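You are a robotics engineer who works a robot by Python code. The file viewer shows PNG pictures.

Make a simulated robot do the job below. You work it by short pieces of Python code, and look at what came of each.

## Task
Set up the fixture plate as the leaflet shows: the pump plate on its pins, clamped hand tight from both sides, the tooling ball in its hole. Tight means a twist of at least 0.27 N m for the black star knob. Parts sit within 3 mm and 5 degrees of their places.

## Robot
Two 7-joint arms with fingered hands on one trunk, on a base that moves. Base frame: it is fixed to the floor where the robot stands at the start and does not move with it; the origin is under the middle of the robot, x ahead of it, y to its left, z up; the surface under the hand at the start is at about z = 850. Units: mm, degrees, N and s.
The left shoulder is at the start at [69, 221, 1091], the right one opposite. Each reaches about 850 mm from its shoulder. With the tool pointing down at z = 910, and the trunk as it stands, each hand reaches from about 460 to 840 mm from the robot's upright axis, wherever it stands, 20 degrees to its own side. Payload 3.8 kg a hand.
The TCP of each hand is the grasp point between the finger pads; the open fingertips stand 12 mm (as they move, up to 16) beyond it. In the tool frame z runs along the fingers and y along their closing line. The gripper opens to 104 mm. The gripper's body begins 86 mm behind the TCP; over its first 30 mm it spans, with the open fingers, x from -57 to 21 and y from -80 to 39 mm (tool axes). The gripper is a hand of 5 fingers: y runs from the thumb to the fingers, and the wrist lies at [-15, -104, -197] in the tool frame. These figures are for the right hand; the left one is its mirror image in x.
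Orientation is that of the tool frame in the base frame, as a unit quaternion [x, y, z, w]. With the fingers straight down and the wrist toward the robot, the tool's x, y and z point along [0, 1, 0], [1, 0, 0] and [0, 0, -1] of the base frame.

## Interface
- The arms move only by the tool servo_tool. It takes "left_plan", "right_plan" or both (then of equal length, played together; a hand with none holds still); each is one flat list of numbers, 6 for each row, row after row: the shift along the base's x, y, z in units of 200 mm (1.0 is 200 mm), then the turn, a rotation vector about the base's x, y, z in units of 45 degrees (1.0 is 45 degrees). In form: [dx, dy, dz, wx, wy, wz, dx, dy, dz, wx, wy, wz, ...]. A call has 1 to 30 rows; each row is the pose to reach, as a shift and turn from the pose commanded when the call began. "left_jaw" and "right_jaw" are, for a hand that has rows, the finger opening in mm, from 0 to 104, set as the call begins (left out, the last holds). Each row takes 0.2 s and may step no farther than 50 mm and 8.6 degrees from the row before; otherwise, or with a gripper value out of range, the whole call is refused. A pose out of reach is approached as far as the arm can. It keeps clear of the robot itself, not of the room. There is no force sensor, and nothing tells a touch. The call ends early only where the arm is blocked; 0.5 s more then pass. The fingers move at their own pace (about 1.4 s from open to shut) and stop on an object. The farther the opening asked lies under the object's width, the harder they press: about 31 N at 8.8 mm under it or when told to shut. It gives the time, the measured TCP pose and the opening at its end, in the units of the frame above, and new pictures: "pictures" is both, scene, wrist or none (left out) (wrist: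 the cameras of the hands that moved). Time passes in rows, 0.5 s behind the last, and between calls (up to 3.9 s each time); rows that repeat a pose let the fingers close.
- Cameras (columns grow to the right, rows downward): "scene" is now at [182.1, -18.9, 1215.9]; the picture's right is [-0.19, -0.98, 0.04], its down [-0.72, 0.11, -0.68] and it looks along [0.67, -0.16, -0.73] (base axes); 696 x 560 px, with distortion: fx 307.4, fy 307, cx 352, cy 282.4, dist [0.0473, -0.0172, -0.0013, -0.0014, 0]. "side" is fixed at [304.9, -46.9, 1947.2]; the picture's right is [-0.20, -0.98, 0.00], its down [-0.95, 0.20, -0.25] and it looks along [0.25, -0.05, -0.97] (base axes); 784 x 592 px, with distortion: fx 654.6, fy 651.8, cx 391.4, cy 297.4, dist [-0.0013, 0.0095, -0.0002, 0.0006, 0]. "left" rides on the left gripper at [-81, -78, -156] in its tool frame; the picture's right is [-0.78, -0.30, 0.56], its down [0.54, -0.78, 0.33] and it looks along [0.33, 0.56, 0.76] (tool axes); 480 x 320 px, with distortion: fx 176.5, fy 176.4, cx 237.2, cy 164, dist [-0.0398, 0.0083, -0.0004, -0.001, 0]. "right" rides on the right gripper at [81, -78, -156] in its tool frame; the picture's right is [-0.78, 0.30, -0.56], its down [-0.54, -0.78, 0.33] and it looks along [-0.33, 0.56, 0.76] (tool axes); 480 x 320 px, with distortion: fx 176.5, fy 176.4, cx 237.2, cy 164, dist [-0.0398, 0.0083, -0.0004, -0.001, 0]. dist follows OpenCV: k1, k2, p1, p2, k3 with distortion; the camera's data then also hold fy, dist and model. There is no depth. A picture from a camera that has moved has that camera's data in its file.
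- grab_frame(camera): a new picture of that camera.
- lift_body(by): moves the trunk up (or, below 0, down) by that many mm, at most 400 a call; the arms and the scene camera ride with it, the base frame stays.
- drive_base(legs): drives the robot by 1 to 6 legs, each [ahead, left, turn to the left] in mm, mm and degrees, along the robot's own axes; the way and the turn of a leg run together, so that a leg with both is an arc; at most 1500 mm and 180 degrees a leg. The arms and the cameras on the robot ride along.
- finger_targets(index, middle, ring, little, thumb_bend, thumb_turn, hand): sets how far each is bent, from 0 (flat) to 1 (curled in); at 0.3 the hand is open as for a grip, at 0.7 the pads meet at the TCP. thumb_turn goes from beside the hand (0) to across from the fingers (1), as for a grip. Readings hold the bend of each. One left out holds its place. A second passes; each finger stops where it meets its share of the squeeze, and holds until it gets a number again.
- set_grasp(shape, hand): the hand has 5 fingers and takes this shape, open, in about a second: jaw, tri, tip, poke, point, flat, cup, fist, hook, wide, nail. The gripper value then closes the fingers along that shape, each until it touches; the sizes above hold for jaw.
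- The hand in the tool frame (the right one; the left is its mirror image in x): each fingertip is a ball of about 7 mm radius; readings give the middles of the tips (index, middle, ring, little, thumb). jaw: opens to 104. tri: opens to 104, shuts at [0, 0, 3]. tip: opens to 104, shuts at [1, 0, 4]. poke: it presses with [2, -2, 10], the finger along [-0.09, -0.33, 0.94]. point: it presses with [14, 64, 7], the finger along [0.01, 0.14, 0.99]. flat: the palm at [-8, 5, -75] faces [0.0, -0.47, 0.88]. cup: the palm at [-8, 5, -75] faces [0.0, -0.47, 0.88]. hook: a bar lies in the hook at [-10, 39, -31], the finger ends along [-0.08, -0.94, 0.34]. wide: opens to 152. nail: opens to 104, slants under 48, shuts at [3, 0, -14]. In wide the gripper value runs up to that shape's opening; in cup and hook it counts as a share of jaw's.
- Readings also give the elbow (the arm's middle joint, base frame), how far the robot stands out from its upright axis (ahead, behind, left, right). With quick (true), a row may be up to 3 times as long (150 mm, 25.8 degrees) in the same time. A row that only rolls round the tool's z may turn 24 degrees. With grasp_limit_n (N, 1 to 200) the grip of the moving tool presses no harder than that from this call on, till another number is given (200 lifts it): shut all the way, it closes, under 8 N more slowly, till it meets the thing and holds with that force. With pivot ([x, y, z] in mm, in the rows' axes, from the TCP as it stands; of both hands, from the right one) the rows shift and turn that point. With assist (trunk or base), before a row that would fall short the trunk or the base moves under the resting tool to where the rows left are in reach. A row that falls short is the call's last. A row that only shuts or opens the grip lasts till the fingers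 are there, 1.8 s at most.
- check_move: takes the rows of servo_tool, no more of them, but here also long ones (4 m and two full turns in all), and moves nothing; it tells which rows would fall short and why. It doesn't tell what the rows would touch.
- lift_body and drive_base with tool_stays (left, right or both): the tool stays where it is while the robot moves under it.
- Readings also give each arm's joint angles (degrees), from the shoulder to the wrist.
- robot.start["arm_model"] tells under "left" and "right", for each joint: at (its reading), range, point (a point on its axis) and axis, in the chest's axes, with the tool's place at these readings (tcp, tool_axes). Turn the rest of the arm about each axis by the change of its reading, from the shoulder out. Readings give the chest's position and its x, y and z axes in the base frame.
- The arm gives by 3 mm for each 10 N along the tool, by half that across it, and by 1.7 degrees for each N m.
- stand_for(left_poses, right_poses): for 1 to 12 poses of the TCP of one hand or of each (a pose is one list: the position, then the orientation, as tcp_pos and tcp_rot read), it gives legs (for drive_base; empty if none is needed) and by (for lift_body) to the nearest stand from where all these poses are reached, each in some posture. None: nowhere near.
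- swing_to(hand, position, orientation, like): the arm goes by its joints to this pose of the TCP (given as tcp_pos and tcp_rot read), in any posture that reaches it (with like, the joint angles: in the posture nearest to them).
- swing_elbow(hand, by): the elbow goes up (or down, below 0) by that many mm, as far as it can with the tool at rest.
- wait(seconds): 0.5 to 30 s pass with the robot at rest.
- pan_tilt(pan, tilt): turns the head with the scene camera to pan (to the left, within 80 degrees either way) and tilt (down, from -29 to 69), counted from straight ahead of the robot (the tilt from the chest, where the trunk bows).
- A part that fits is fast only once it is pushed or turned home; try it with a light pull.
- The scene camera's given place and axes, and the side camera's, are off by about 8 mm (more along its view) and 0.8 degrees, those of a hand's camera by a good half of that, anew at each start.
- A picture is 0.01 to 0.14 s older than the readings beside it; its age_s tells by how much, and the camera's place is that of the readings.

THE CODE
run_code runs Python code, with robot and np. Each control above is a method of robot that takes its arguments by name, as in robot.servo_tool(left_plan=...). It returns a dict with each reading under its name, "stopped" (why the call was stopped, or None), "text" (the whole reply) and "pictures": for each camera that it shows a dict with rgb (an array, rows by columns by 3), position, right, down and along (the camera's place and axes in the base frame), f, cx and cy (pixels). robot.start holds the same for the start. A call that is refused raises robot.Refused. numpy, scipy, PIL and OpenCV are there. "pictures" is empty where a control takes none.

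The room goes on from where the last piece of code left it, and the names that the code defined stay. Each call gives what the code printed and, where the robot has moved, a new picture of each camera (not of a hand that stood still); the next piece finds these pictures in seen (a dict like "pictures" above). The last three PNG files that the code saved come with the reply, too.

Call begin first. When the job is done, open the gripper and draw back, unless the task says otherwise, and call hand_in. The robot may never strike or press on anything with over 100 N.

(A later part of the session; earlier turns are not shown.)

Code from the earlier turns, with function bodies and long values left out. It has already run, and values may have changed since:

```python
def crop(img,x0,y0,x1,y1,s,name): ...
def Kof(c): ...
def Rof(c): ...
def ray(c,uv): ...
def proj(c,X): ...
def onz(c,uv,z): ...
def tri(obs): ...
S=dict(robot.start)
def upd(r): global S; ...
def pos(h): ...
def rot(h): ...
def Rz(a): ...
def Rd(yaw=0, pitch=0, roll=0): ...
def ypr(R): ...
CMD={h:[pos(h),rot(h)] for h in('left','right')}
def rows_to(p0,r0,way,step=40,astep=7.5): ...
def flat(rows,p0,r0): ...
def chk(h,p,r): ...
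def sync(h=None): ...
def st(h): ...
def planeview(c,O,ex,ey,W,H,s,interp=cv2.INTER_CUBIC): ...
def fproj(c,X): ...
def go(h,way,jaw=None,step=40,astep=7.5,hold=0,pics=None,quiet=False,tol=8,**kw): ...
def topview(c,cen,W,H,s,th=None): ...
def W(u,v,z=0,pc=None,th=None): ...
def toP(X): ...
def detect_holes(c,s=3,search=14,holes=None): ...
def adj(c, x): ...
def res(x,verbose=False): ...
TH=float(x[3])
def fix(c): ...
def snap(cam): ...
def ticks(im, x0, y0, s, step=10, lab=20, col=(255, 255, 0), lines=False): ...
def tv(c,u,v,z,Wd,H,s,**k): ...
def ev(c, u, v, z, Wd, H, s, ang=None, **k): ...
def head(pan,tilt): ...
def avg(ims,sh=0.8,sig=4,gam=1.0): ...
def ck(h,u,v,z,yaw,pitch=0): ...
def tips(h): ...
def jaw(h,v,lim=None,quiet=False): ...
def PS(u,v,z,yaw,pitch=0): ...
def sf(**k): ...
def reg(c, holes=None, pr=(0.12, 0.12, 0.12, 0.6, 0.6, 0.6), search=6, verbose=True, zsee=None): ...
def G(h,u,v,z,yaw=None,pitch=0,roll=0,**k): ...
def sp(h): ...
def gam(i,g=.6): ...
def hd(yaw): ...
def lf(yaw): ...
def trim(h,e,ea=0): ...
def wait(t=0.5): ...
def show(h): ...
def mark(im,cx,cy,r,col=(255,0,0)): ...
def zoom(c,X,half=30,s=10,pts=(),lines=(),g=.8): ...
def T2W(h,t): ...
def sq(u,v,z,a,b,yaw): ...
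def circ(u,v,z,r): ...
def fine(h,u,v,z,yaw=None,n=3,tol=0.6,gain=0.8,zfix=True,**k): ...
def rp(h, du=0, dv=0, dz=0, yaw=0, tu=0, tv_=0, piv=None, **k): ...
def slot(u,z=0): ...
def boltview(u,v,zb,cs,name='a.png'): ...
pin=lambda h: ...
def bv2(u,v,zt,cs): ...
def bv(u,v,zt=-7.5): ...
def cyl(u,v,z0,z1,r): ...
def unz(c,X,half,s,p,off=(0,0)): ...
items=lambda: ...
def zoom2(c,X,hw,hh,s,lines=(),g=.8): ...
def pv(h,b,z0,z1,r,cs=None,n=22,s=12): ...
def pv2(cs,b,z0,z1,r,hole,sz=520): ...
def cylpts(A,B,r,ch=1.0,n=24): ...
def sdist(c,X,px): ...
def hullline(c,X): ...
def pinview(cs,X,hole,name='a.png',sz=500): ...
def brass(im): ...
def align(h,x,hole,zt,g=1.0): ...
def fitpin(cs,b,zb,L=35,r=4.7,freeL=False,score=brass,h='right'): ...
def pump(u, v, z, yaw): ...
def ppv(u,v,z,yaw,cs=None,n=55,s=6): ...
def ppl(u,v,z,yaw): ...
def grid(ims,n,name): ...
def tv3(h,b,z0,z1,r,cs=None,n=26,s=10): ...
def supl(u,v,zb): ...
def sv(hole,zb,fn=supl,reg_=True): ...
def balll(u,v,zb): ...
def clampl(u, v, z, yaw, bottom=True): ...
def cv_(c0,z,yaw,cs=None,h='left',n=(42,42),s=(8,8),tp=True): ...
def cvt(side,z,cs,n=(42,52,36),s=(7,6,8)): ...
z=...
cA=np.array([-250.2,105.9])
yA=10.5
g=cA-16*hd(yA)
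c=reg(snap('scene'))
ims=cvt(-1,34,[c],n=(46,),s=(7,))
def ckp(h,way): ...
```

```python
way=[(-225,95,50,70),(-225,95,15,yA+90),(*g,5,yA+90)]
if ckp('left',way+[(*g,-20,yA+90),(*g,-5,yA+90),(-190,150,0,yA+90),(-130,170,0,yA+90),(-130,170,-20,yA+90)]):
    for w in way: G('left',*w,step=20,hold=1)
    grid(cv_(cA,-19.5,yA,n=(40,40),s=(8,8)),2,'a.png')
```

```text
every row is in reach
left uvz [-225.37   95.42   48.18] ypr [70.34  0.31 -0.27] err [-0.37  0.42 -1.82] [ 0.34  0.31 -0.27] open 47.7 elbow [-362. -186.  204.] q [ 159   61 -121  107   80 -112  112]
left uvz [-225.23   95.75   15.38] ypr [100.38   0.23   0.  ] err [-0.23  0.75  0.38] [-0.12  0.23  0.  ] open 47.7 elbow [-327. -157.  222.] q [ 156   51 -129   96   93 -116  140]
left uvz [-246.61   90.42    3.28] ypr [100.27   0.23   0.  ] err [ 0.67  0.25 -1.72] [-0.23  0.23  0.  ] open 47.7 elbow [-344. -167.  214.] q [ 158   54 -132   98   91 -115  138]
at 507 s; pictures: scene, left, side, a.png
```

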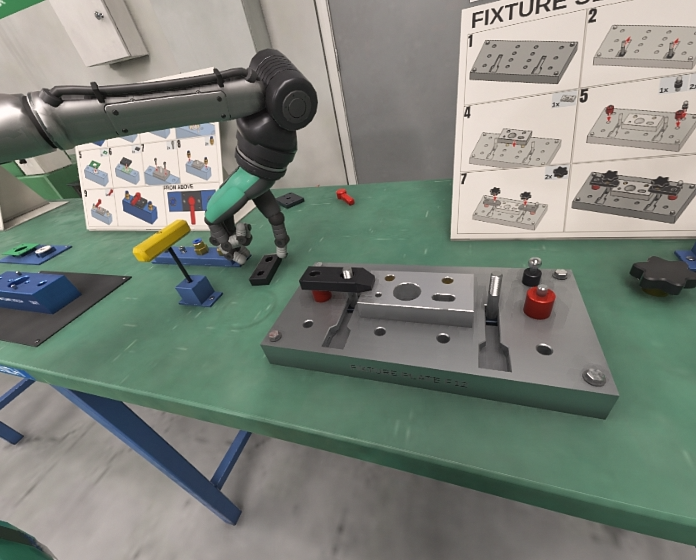

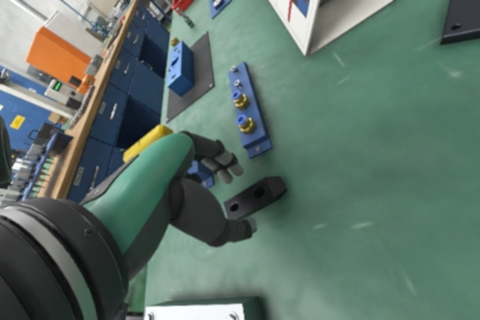

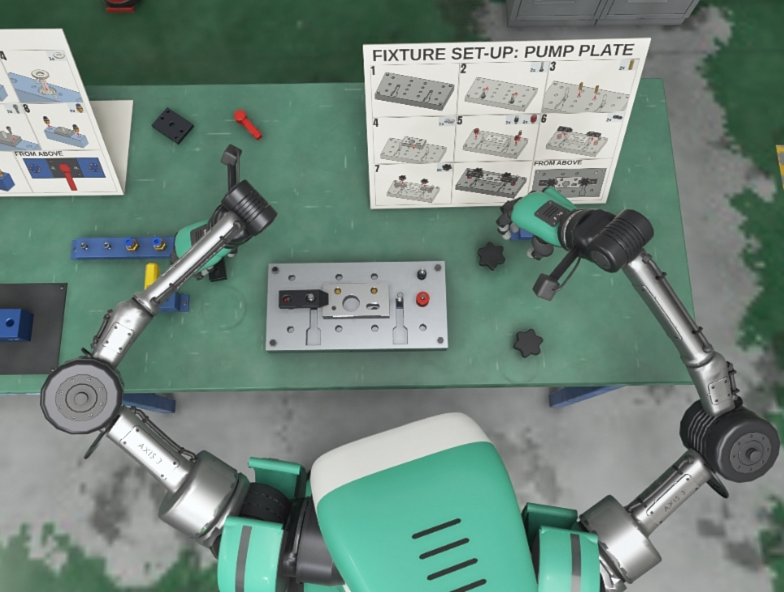

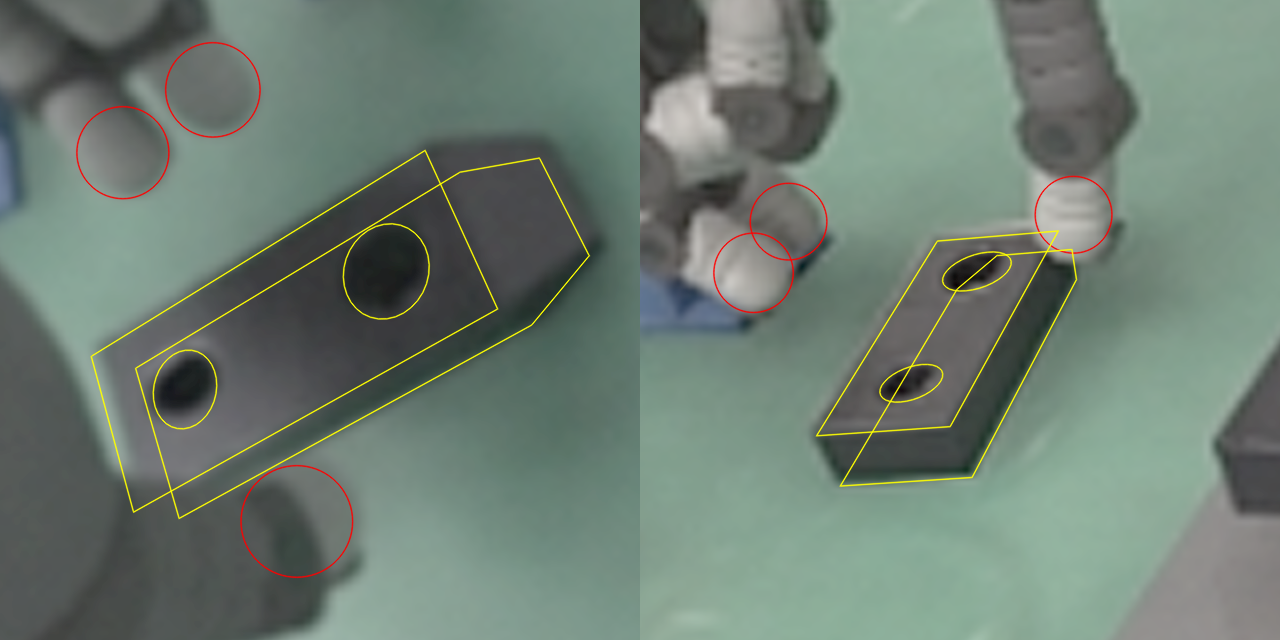

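```python
trim('left',[0.1,0.4,-1.0])
G('left',*g,-15,step=8,hold=1)
G('left',*g,-19.5,step=2,hold=1)
jaw('left',0,lim=8);jaw('left',0,lim=18)
rp('left',0,0,10,step=2.5,hold=1);show('left')
if S['left_opening']>18:
    G('left',*g,0,step=5)
    G('left',-190,150,0,step=20);G('left',-130,170,0,step=20)
    G('left',-130,170,-15,step=5);G('left',-130,170,-19.5,step=1.5,hold=1);show('left')
    jaw('left',48);wait(0.5)
    G('left',-130,170,30,step=12)
    cA2=np.array([-130,170])+16*hd(yA)
    grid(cv_(cA2,-19.5,yA,n=(40,40),s=(8,8)),2,'a.png')
```

```text
left uvz [-248.09   90.14  -15.02] ypr [100.27   0.23   0.  ] err [-0.8  -0.02 -0.02] [-0.23  0.23  0.  ] open 47.7 elbow [-345. -161.  203.] q [ 154   56 -130   99   89 -114  140]
left uvz [-247.66   91.14  -19.22] ypr [100.27   0.23   0.  ] err [-0.38  0.97  0.28] [-0.23  0.23  0.  ] open 47.7 elbow [-348. -164.  204.] q [ 154   56 -130   99   88 -114  140]
tri 0 -> 34.0 [[-7.6, 21.8, 4.5], [8.3, 21.8, 4.6], [25.3, -6.3, -55.8], [36.4, -8.7, -61.6], [0.9, -27.2, 3.7]] [0.58, 0.58, 0.95, 0.96, 0.56, 1.0] {} None
tri 0 -> 22.8 [[-8.0, 17.5, 4.8], [7.1, 17.2, 3.4], [24.6, -7.0, -58.5], [36.8, -8.0, -63.6], [-0.4, -21.0, 3.4]] [0.62, 0.63, 0.97, 0.98, 0.6, 1.0] {} None
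left uvz [-248.61   90.25   -9.92] ypr [100.27   0.23   0.  ] err [-1.33  0.08 -0.42] [-0.23  0.23  0.  ] open 20.4 elbow [-346. -165.  201.] q [ 154   56 -129   99   89 -115  139]
    tri open 20.4 I [-9.3 15.6  3.9] M [ 9.9 15.5  4.3] T [ -0.4 -21.    3.4] [0.63, 0.63, 1.0, 1.0, 0.6, 1.0]
left uvz [-248.31   91.32    0.98] ypr [100.27   0.23   0.  ] err [-1.02  1.16  0.98] [-0.23  0.23  0.  ] open 20.4 elbow [-342. -164.  210.] q [ 157   55 -131   98   90 -115  138]
left uvz [-190.03  150.06   -0.32] ypr [100.27   0.23   0.  ] err [-0.03  0.06 -0.32] [-0.23  0.23  0.  ] open 20.4 elbow [-275. -112.  212.] q [ 147   40 -126   80   94 -113  136]
left uvz [-131.65  170.26   -0.12] ypr [100.27   0.23   0.12] err [-1.65  0.26 -0.12] [-0.23  0.23  0.12] open 20.4 elbow [-221.  -89.  213.] q [ 142   29 -123   70   97 -113  138]
left uvz [-130.31  170.71  -14.72] ypr [100.27   0.23   0.  ] err [-0.31  0.71  0.28] [-0.23  0.23  0.  ] open 20.4 elbow [-224.  -86.  208.] q [ 140   29 -123   71   96 -112  139]
left uvz [-129.53  170.35  -18.52] ypr [100.27   0.23   0.  ] err [0.47 0.35 0.98] [-0.23  0.23  0.  ] open 20.4 elbow [-223.  -85.  205.] q [ 140   29 -123   71   96 -112  139]
    tri open 20.4 I [-9.3 15.6  3.9] M [ 7.8 15.4  4.7] T [ -0.4 -21.    3.4] [0.63, 0.63, 1.0, 1.0, 0.6, 1.0]
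tri 48 -> 48.5 [[-8.8, 31.5, 3.6], [8.7, 31.0, 3.0], [25.2, -6.5, -56.1], [36.2, -9.4, -61.8], [-0.4, -33.0, 2.4]] [0.52, 0.51, 0.95, 0.97, 0.52, 1.0] {} None
left uvz [-130.81  169.6    29.88] ypr [100.27   0.23   0.  ] err [-0.81 -0.4  -0.12] [-0.23  0.23  0.  ] open 47.3 elbow [-216.  -94.  223.] q [ 143   28 -122   67   97 -116  135]
at 522 s; pictures: scene, left, side, a.png
```

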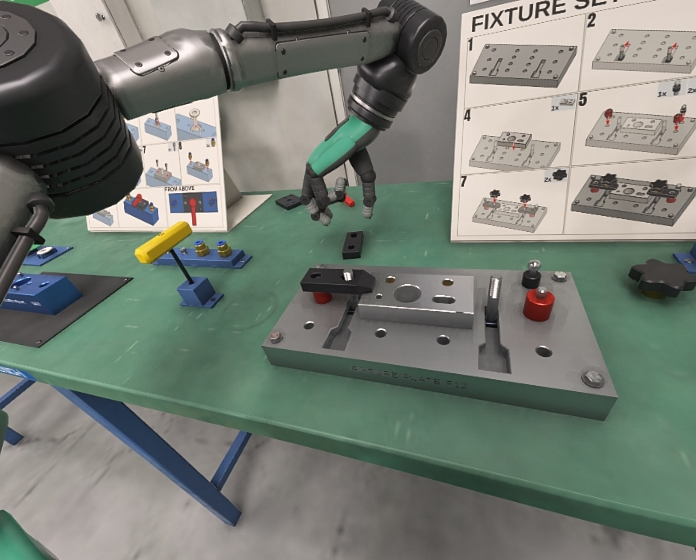

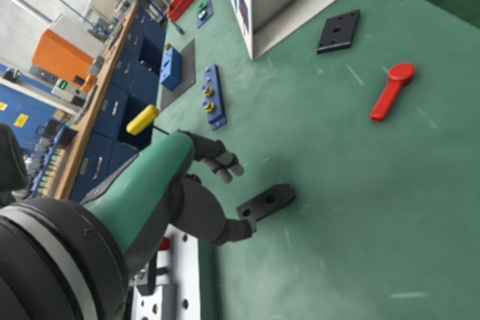

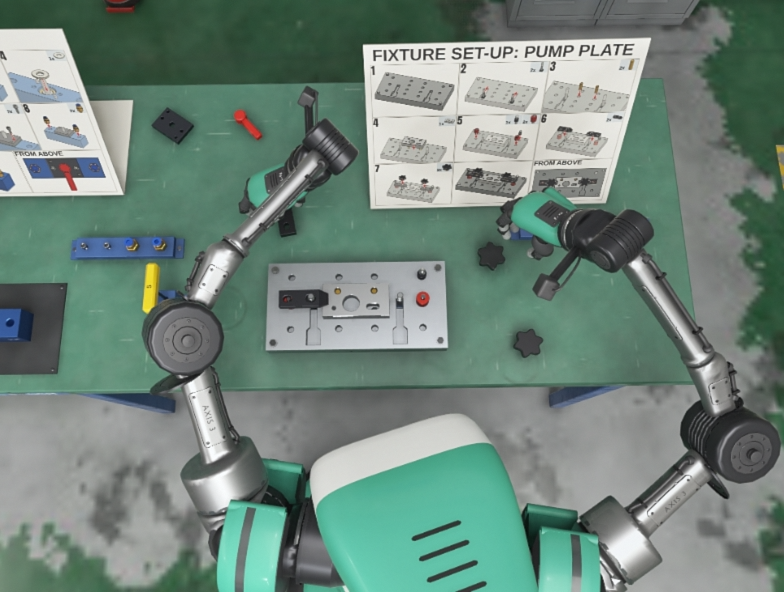

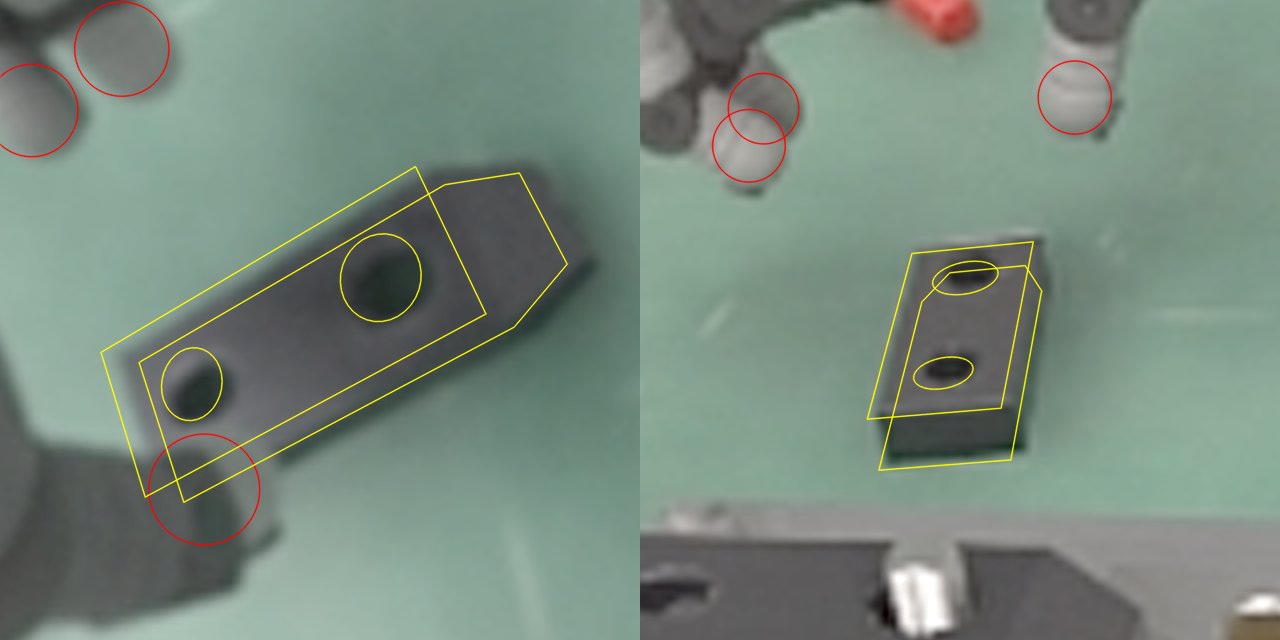

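```python
cA2=np.array([-131.2,186.9]);g=cA2-16*hd(yA)
way=[(*g,40,60),(*g,60,10),(*g,60,-40),(*g,50,yA-90),(*g,10,yA-90)]
if ckp('left',way+[(*g,-20,yA-90),(*g,100,yA-90),(-20,80,105,-40),(88,5,100,0),(88,5,34,0)]):
    for w in way: G('left',*w,step=20,hold=1)
    grid(cv_(cA2,-19.5,yA,n=(40,40),s=(8,8)),2,'a.png')
```

```text
every row is in reach
left uvz [-128.48  172.37   41.58] ypr [60.12  0.04 -0.11] err [-0.2   1.21  1.58] [ 0.12  0.04 -0.11] open 47.3 elbow [-278. -128.  240.] q [ 152   40 -122   89   85  -99  107]
left uvz [-129.46  172.7    59.38] ypr [9.8  0.16 0.33] err [-1.17  1.53 -0.62] [-0.2   0.16  0.33] open 47.3 elbow [-353. -162.  193.] q [ 152   58 -112  100   80  -80   59]
left uvz [-129.19  172.34   60.48] ypr [-40.24   0.33   0.25] err [-0.9   1.18  0.48] [-0.24  0.33  0.25] open 47.3 elbow [-370. -170.  169.] q [ 141   64 -102   91  106  -68   -4]
left uvz [-128.72  170.91   50.08] ypr [-79.5    0.34   0.11] err [-0.43 -0.26  0.08] [-0.    0.34  0.11] open 47.3 elbow [-338. -131.  155.] q [130  56 -92  70 126 -83 -53]
left uvz [-129.85  171.     10.18] ypr [-79.5    0.34   0.11] err [-1.57 -0.17  0.18] [-0.    0.34  0.11] open 47.3 elbow [-346. -139.  145.] q [130  58 -98  74 128 -78 -55]
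at 531 s; pictures: scene, left, side, a.png
```

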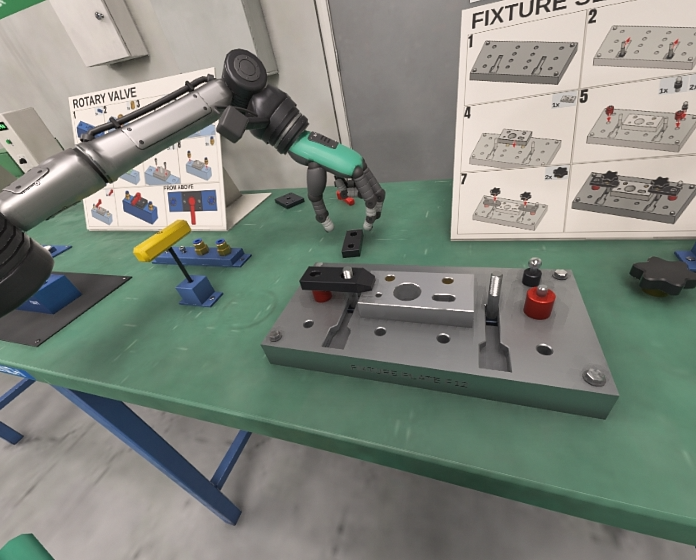

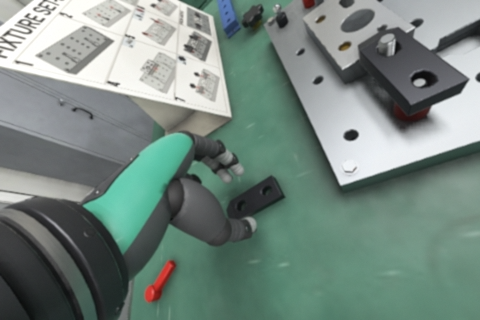

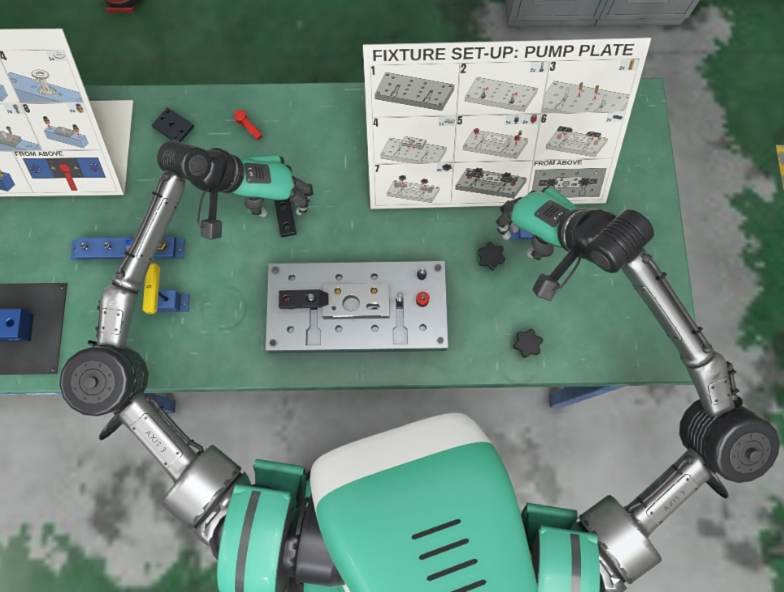

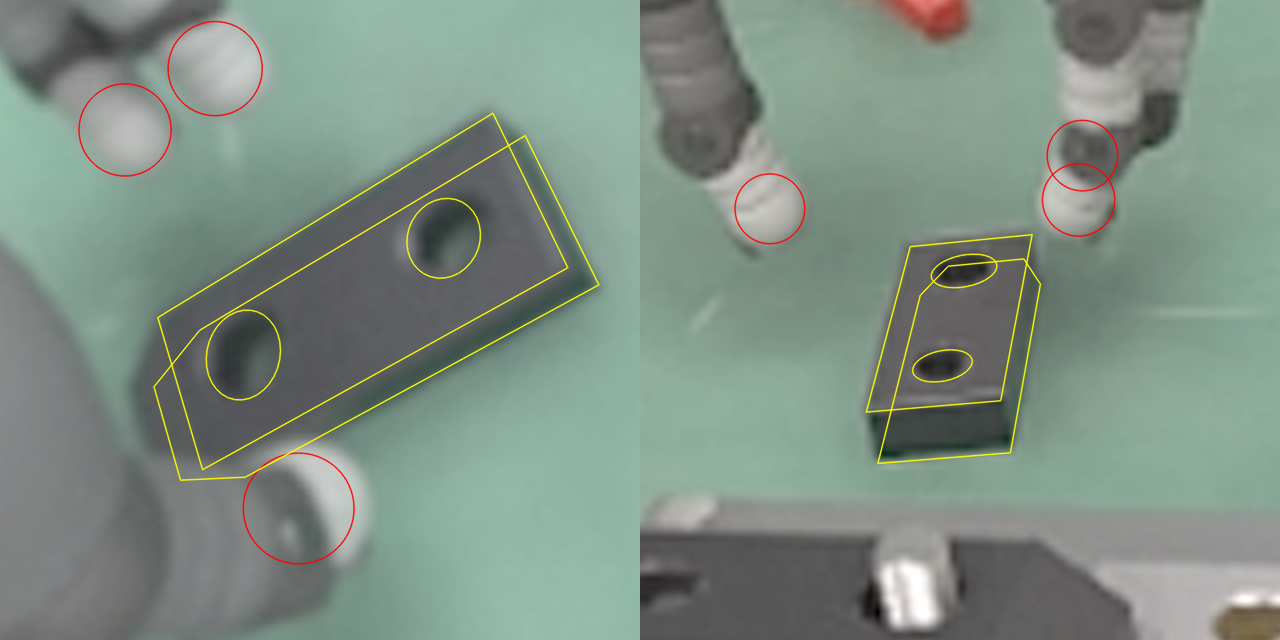

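```python
show('left'); show('right')
```

```text
    tri open 47.3 I [-8.8 31.5  3.6] M [ 8.7 31.   3. ] T [  1.  -32.2   3.4] [0.52, 0.51, 0.95, 0.96, 0.52, 1.0]
    tri open 31.1 I [ 9.  22.4  3.8] M [-9.6 22.9  3.9] T [  0.7 -23.8   2.9] [0.57, 0.57, 0.95, 0.96, 0.58, 1.0]
at 531 s; pictures: none, as the robot has not moved
```

```python
g=np.array(cA2)-16*hd(yA)
print(g,yA)
G('left',g[0],g[1],-5,yaw=-79.5,step=5)
G('left',g[0],g[1],-15,yaw=-79.5,step=3)
ims=cv_(cA2,-19.5,yA)
cs=snap('side')
ims.append(zoom(cs,W(-280,-20,70),60,5))
grid(ims,3,'a.png')
```

```text
[-128.28  171.17] 10.5
left uvz [-129.38  172.82   -6.02] ypr [-79.5    0.46   0.12] err [-1.09  1.65 -1.02] [-0.    0.46  0.12] open 47.3 elbow [-349. -139.  142.] q [128  59 -98  75 127 -76 -56]
left uvz [-128.97  171.16  -14.52] ypr [-79.62   0.23   0.12] err [-0.68 -0.    0.48] [-0.12  0.23  0.12] open 47.3 elbow [-349. -139.  138.] q [127  59 -98  75 127 -75 -56]
picture scaled
at 533 s; pictures: scene, left, side, a.png
```

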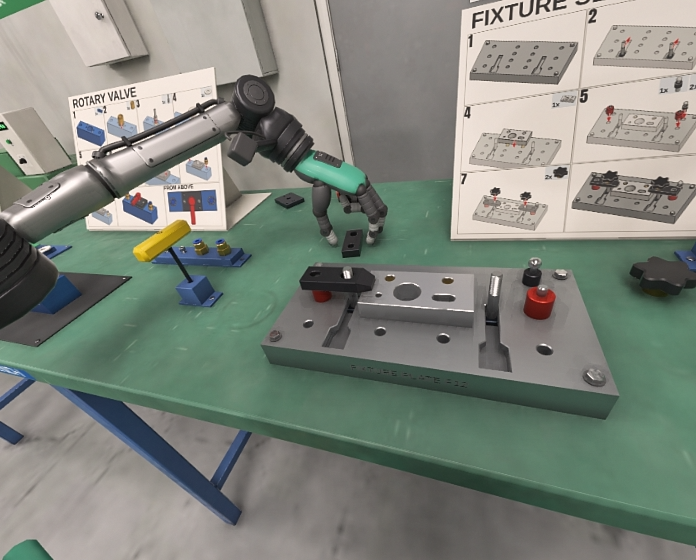

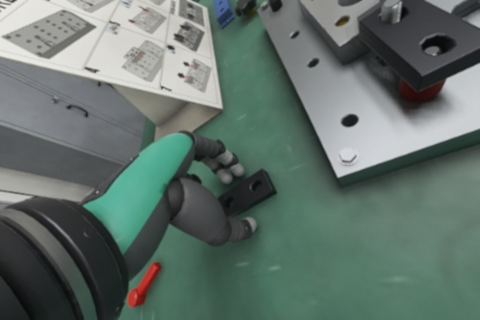

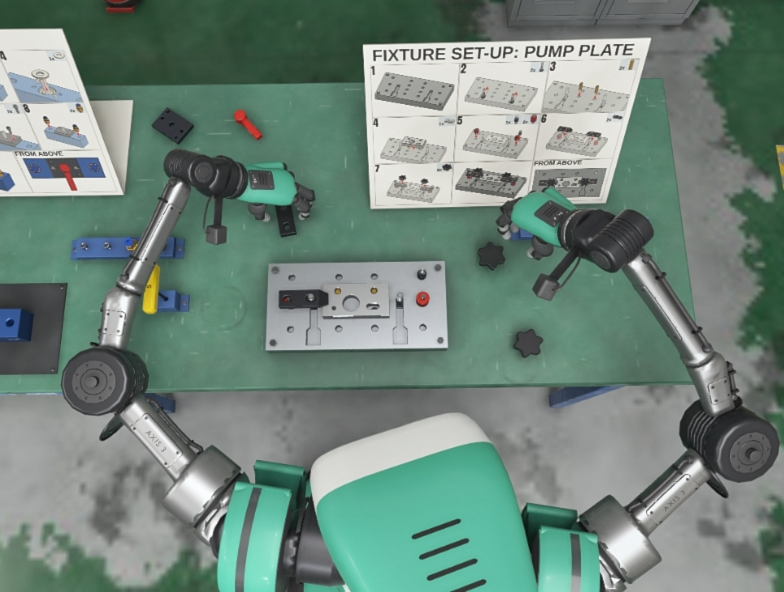

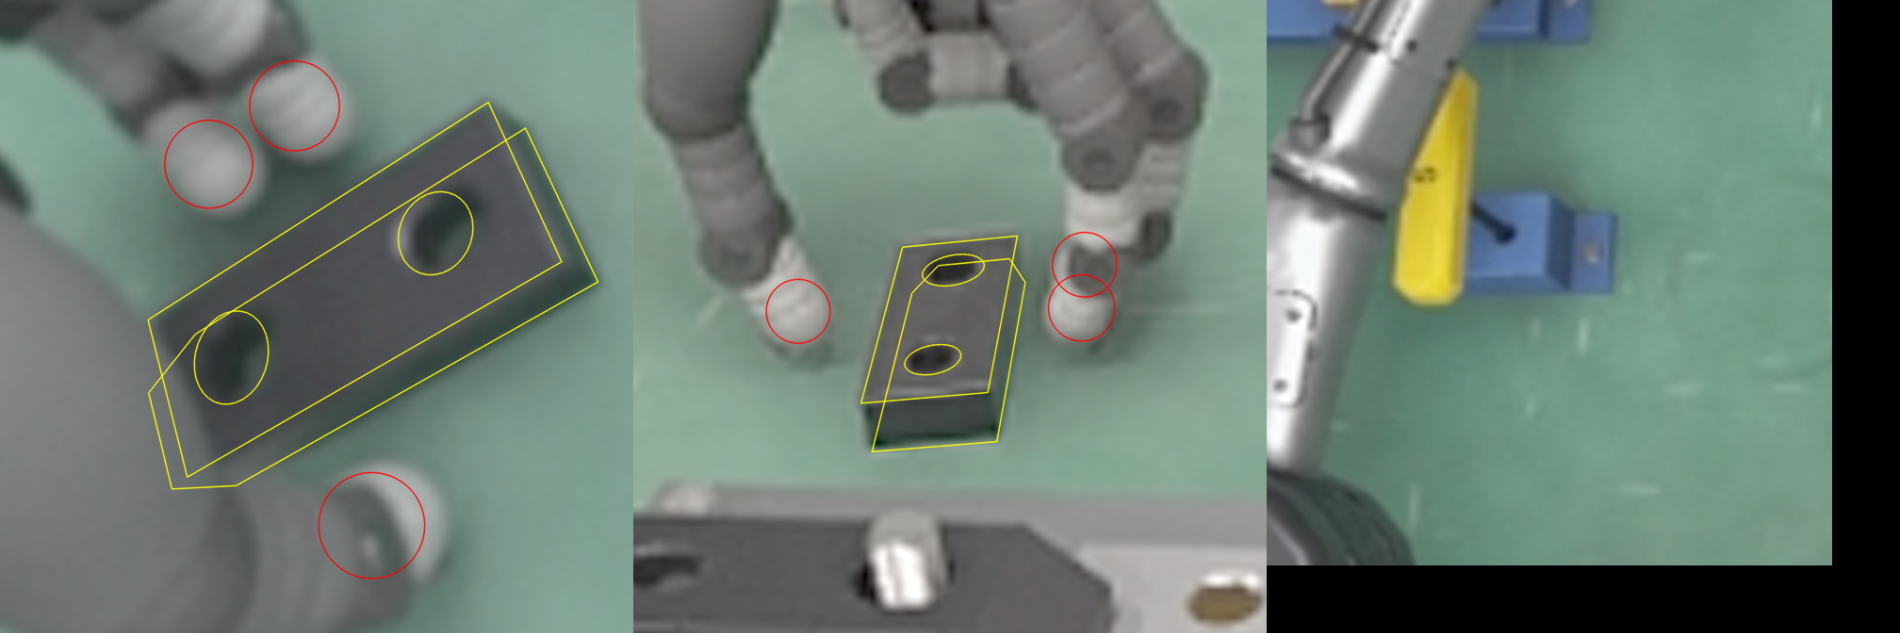

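```python
G('left',g[0]+0.3,g[1],-19.5,step=2)
jaw('left',0,lim=8); jaw('left',0,lim=18)
ims=cv_(cA2,-19.5,yA,n=(38,38))
G('left',g[0]+0.3,g[1],-9.5,step=3)
ims+=cv_(cA2,-9.5,yA,n=(38,38))
show('left')
grid(ims,2,'a.png')
```

```text
left uvz [-127.41  172.07  -18.82] ypr [-79.62   0.23   0.23] err [0.58 0.9  0.68] [-0.12  0.23  0.23] open 47.5 elbow [-350. -136.  135.] q [127  59 -98  76 127 -75 -56]
tri 0 -> 21.0 [[-8.5, 16.1, 3.8], [8.4, 17.5, 4.5], [24.3, -6.7, -60.0], [36.4, -7.3, -66.3], [-0.1, -21.8, 2.5]] [0.63, 0.62, 0.98, 0.99, 0.61, 1.0] {} None
tri 0 -> 18.9 [[-9.3, 15.9, 4.4], [9.1, 16.1, 4.1], [25.6, -6.4, -64.6], [35.4, -5.7, -69.3], [0.1, -20.9, 3.1]] [0.63, 0.63, 1.0, 1.0, 0.61, 1.0] {} None
left uvz [-128.63  171.53   -9.22] ypr [-79.62   0.23   0.12] err [-0.65  0.36  0.28] [-0.12  0.23  0.12] open 18.7 elbow [-347. -137.  135.] q [127  59 -98  75 127 -76 -56]
    tri open 18.7 I [-9.3 15.9  4.4] M [ 9.1 16.1  4.1] T [  0.1 -20.9   3.1] [0.62, 0.63, 1.0, 1.0, 0.61, 1.0]
at 538 s; pictures: scene, left, side, a.png
```

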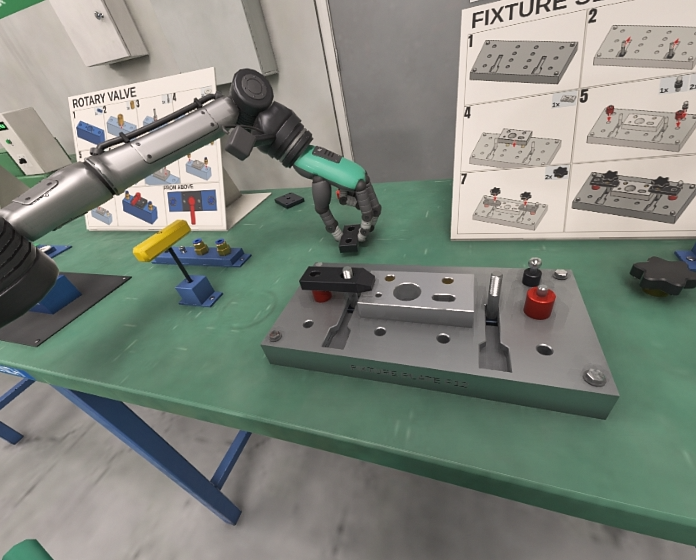

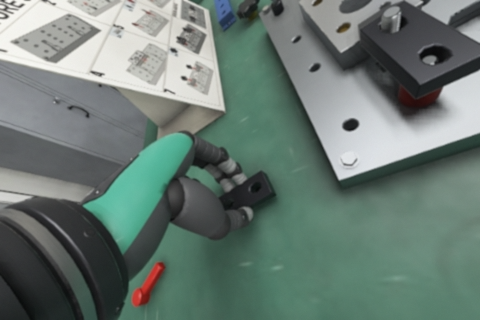

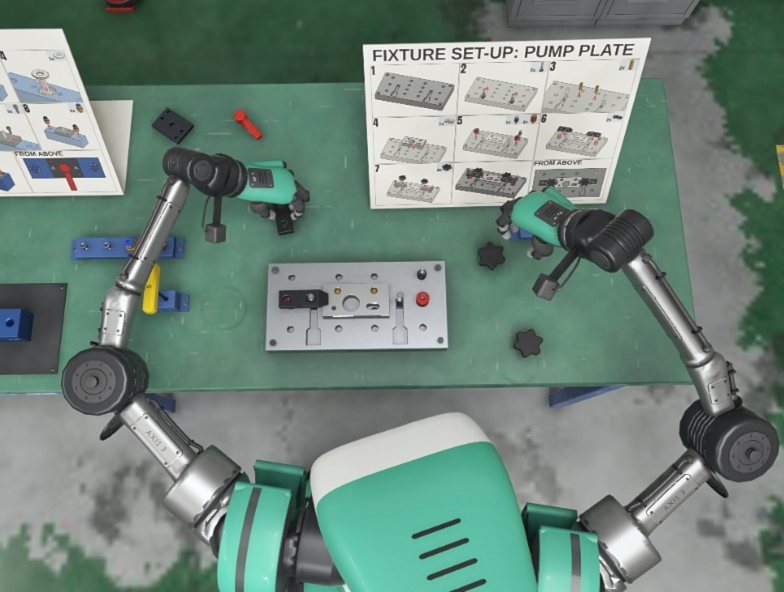

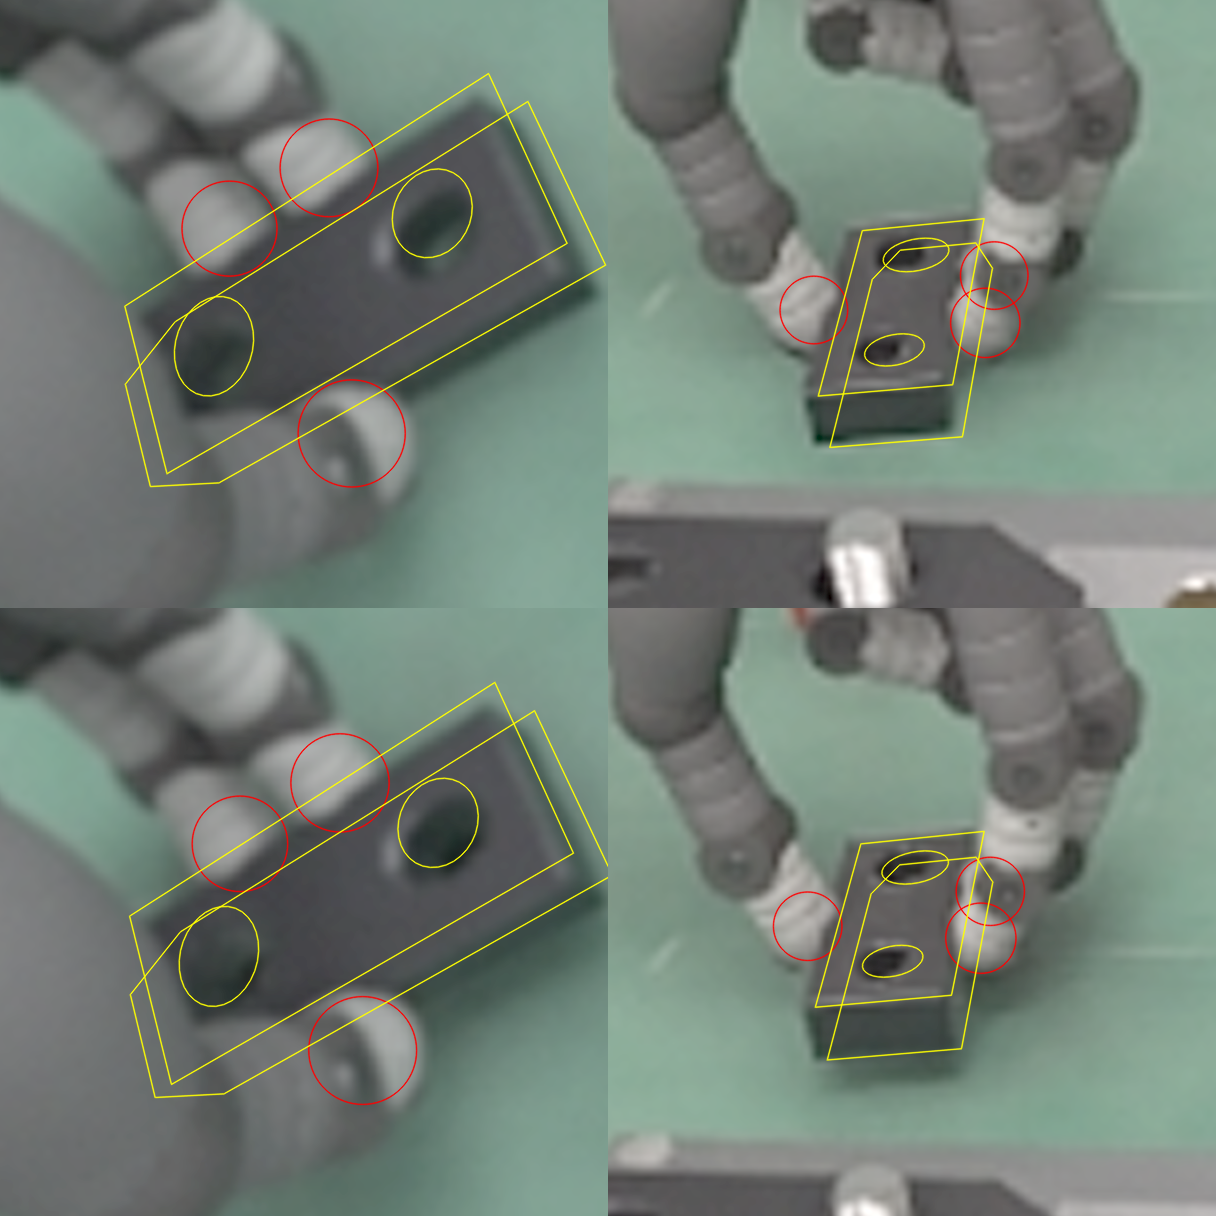

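```python
way=[(g[0],g[1],100,-79.5),(-20,80,105,-40),(88,7.1,100,0),(88,7.1,62,0)]
if ckp('left',way):
    G('left',g[0],g[1],100,step=20)
    G('left',-20,80,105,yaw=-40,step=25,astep=6)
    G('left',88,7.1,100,yaw=0,step=25,astep=6)
    G('left',88,7.1,66,step=10)
    head(15,18)
    cs=[snap('left'),snap('scene'),snap('right')]
    show('left')
    grid(cvt(1,66,cs),3,'a.png')
```

```text
every row is in reach
left uvz [-129.44  172.6    99.08] ypr [-79.62   0.23   0.12] err [-1.16  1.43 -0.92] [-0.12  0.23  0.12] open 18.7 elbow [-321. -128.  173.] q [134  52 -91  64 126 -90 -52]
left uvz [-19.83  80.1  105.48] ypr [-40.13   0.4    0.1 ] err [0.17 0.1  0.48] [-0.13  0.4   0.1 ] open 18.7 elbow [-357. -166.  198.] q [ 149   60 -100  108  103  -71   20]
left uvz [ 85.98   7.85 100.28] ypr [ 0.06  0.41 -0.04] err [-2.02  0.75  0.28] [ 0.06  0.41 -0.04] open 18.7 elbow [-252. -130.  256.] q [153  35 -95 114  91 -92  87]
left uvz [87.2   7.87 65.68] ypr [ 0.06  0.41 -0.04] err [-0.8   0.77 -0.32] [ 0.06  0.41 -0.04] open 18.7 elbow [-253. -122.  246.] q [150  36 -97 118  88 -90  90]
    tri open 18.7 I [-8.8 15.2  4.2] M [ 9.1 16.1  4.1] T [  1.4 -20.1   3.4] [0.63, 0.63, 1.0, 1.0, 0.61, 1.0]
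at 546 s; pictures: scene, left, side, a.png
```

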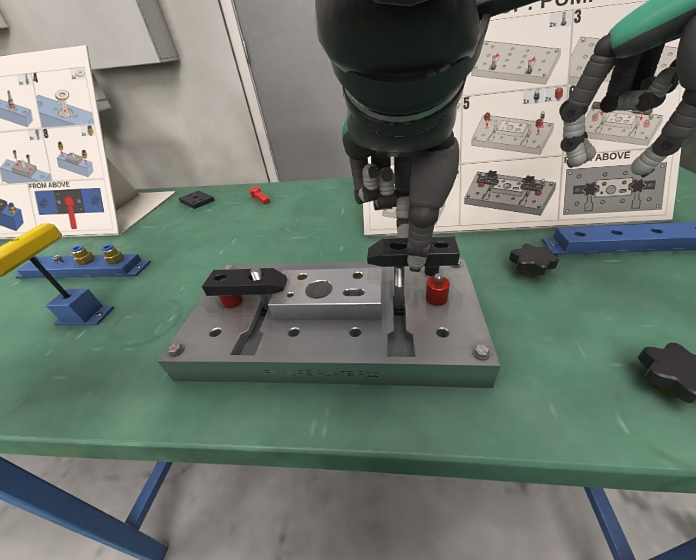

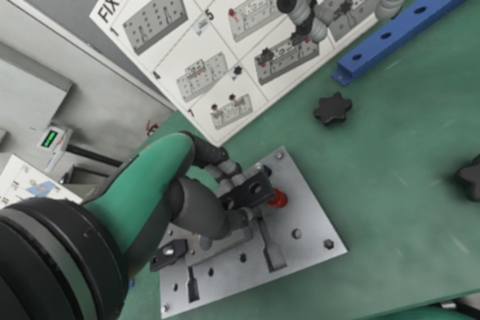

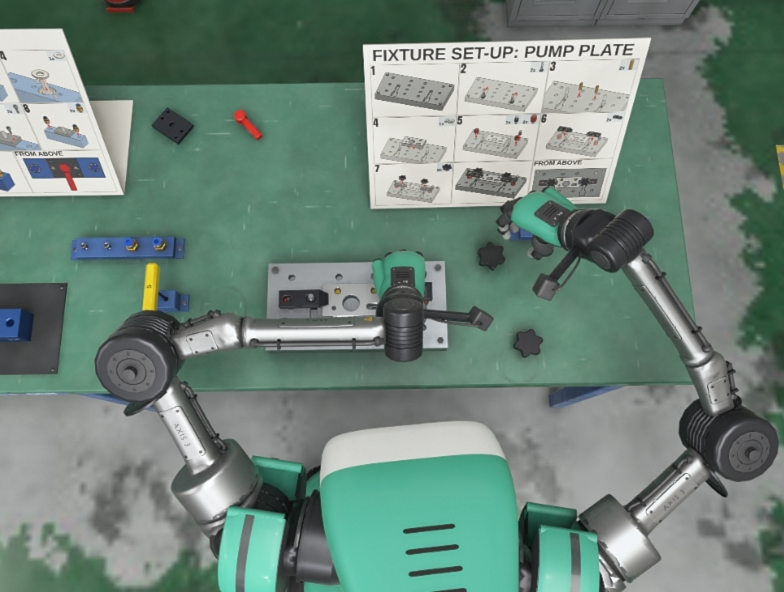

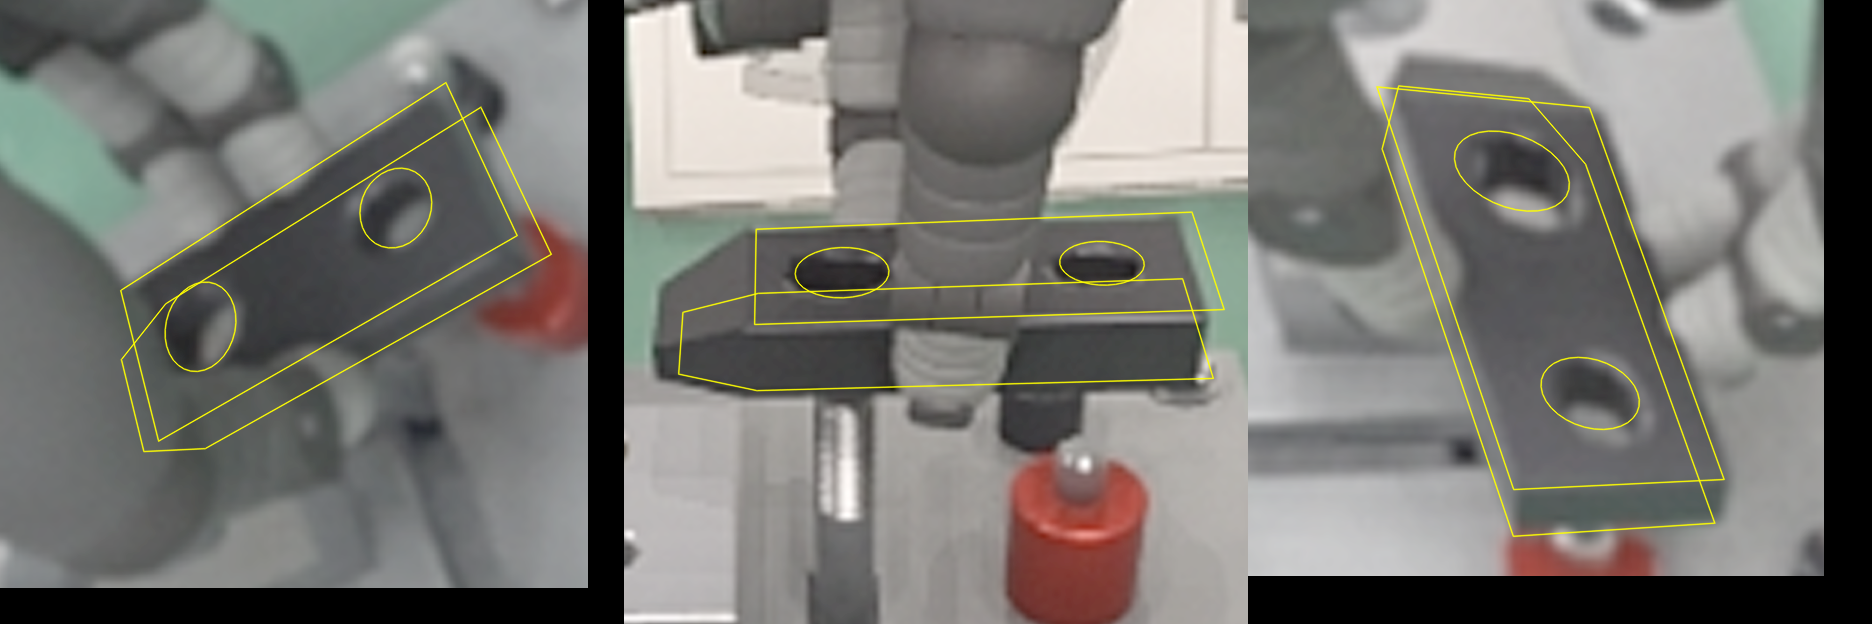

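```python
G('left',88.6,6.8,60,step=3,hold=1)
cs=[snap('left'),snap('scene'),snap('right')]
L=lambda z:clampl(72,5,z,90,False)+[circ(72.2,4.7,44,4.8),circ(72.2,4.7,22,4.8),circ(110,5,22,11),circ(110,5,0,11)]
grid([zoom(c,W(86,5,42),nn,ss,[],L(58.8),g=.6) for c,nn,ss in zip(cs,(42,52,36),(7,6,8))],3,'a.png')
```

```text
left uvz [86.61  8.27 58.38] ypr [-0.1   0.23  0.1 ] err [-1.99  1.47 -1.62] [-0.1   0.23  0.1 ] open 18.6 elbow [-257. -122.  246.] q [150  36 -98 119  87 -89  91]
at 547 s; pictures: scene, left, side, a.png
```

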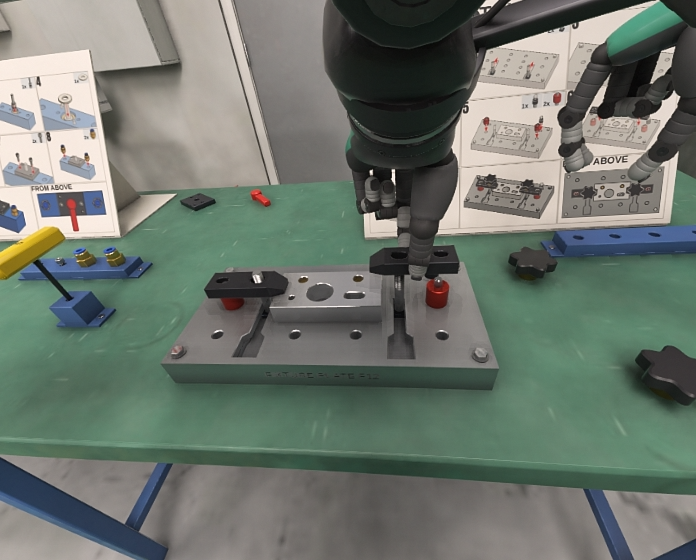

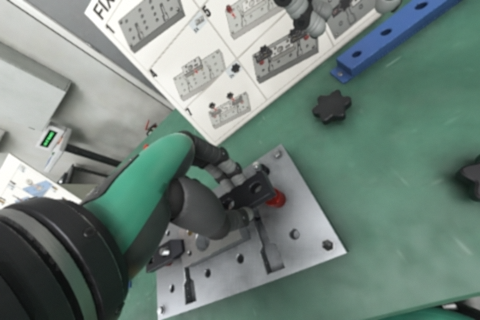

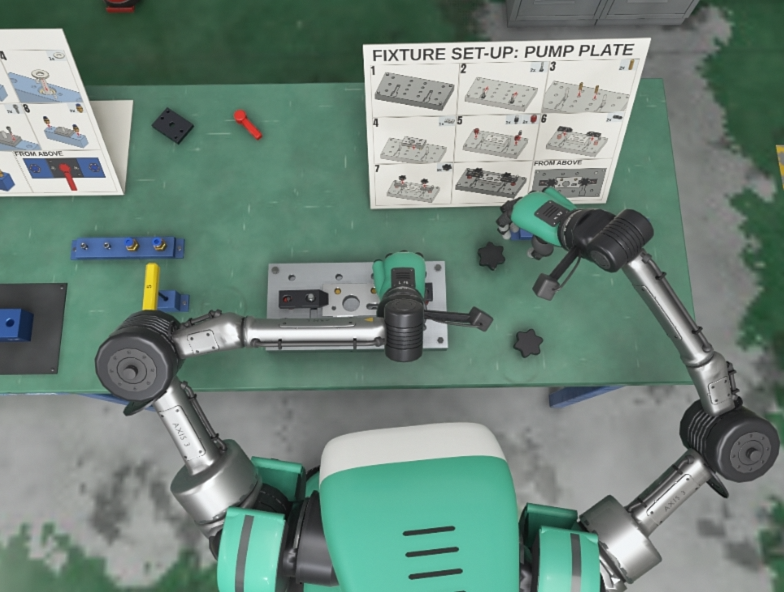

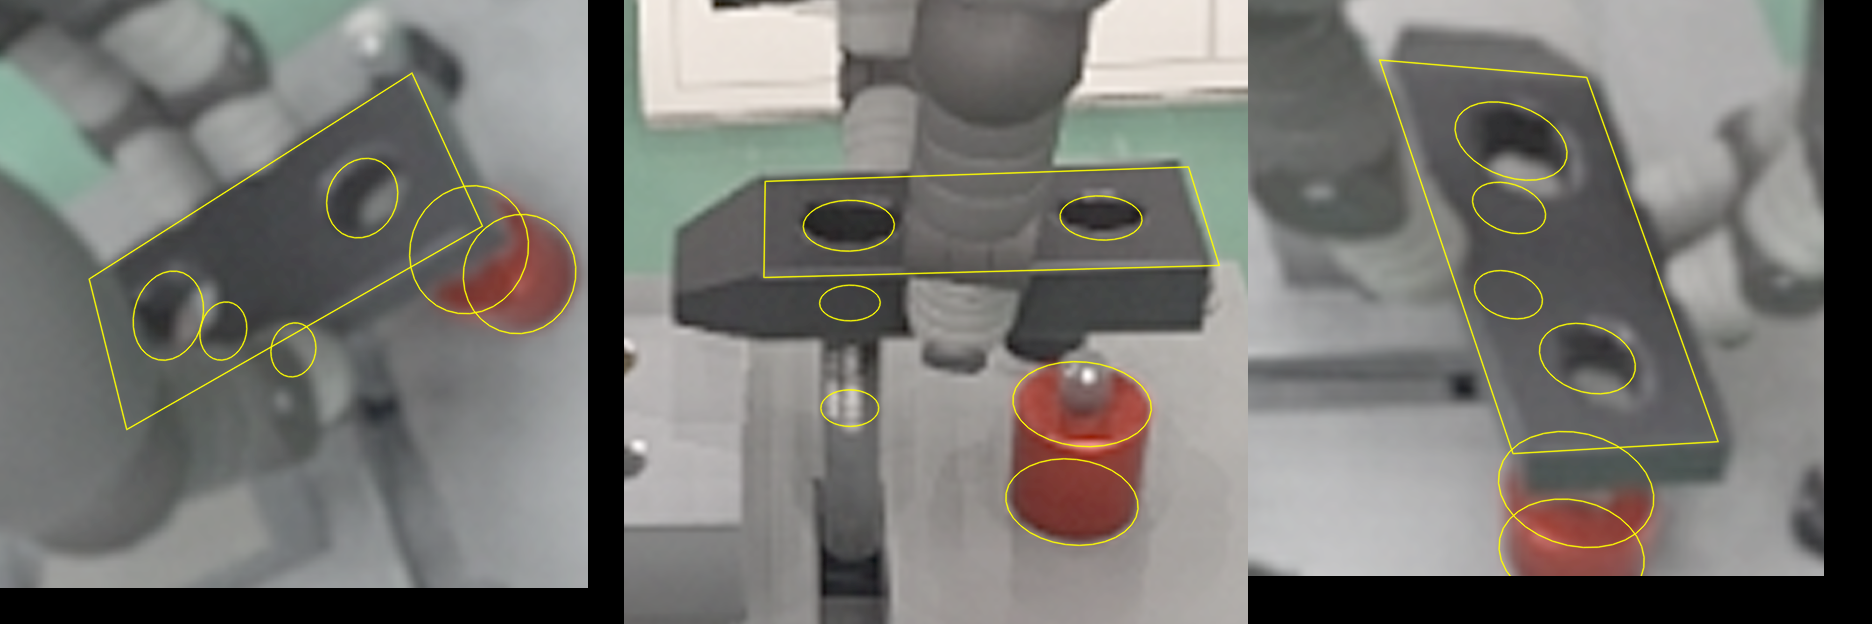

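```python
G('left',88.9,6.2,58,step=1.5)
G('left',88.9,6.2,52,step=1.5)
G('left',88.9,6.2,46,step=1.5,hold=1)
show('left')
cs=[snap('left'),snap('scene'),snap('right')]
grid([zoom(c,W(86,5,36),nn,ss,[],L(45),g=.6) for c,nn,ss in zip(cs,(42,52,36),(7,6,8))],3,'a.png')
```

```text
left uvz [89.37  7.67 58.38] ypr [-0.1   0.4   0.12] err [0.47 1.47 0.38] [-0.1   0.4   0.12] open 18.6 elbow [-257. -122.  246.] q [150  36 -98 119  87 -89  91]
left uvz [88.26  6.55 52.68] ypr [-0.1   0.32  0.03] err [-0.64  0.35  0.68] [-0.1   0.32  0.03] open 18.5 elbow [-257. -121.  246.] q [149  36 -98 120  86 -88  92]
left uvz [89.01  5.77 44.58] ypr [-0.1   0.34 -0.13] err [ 0.11 -0.43 -1.42] [-0.1   0.34 -0.13] open 18.5 elbow [-254. -121.  242.] q [148  36 -99 120  85 -88  92]
    tri open 18.5 I [-7.3 16.   3.7] M [ 9.1 16.1  4.1] T [  0.1 -20.3   1.6] [0.63, 0.63, 1.0, 1.0, 0.61, 1.0]
at 550 s; pictures: scene, left, side, a.png
```

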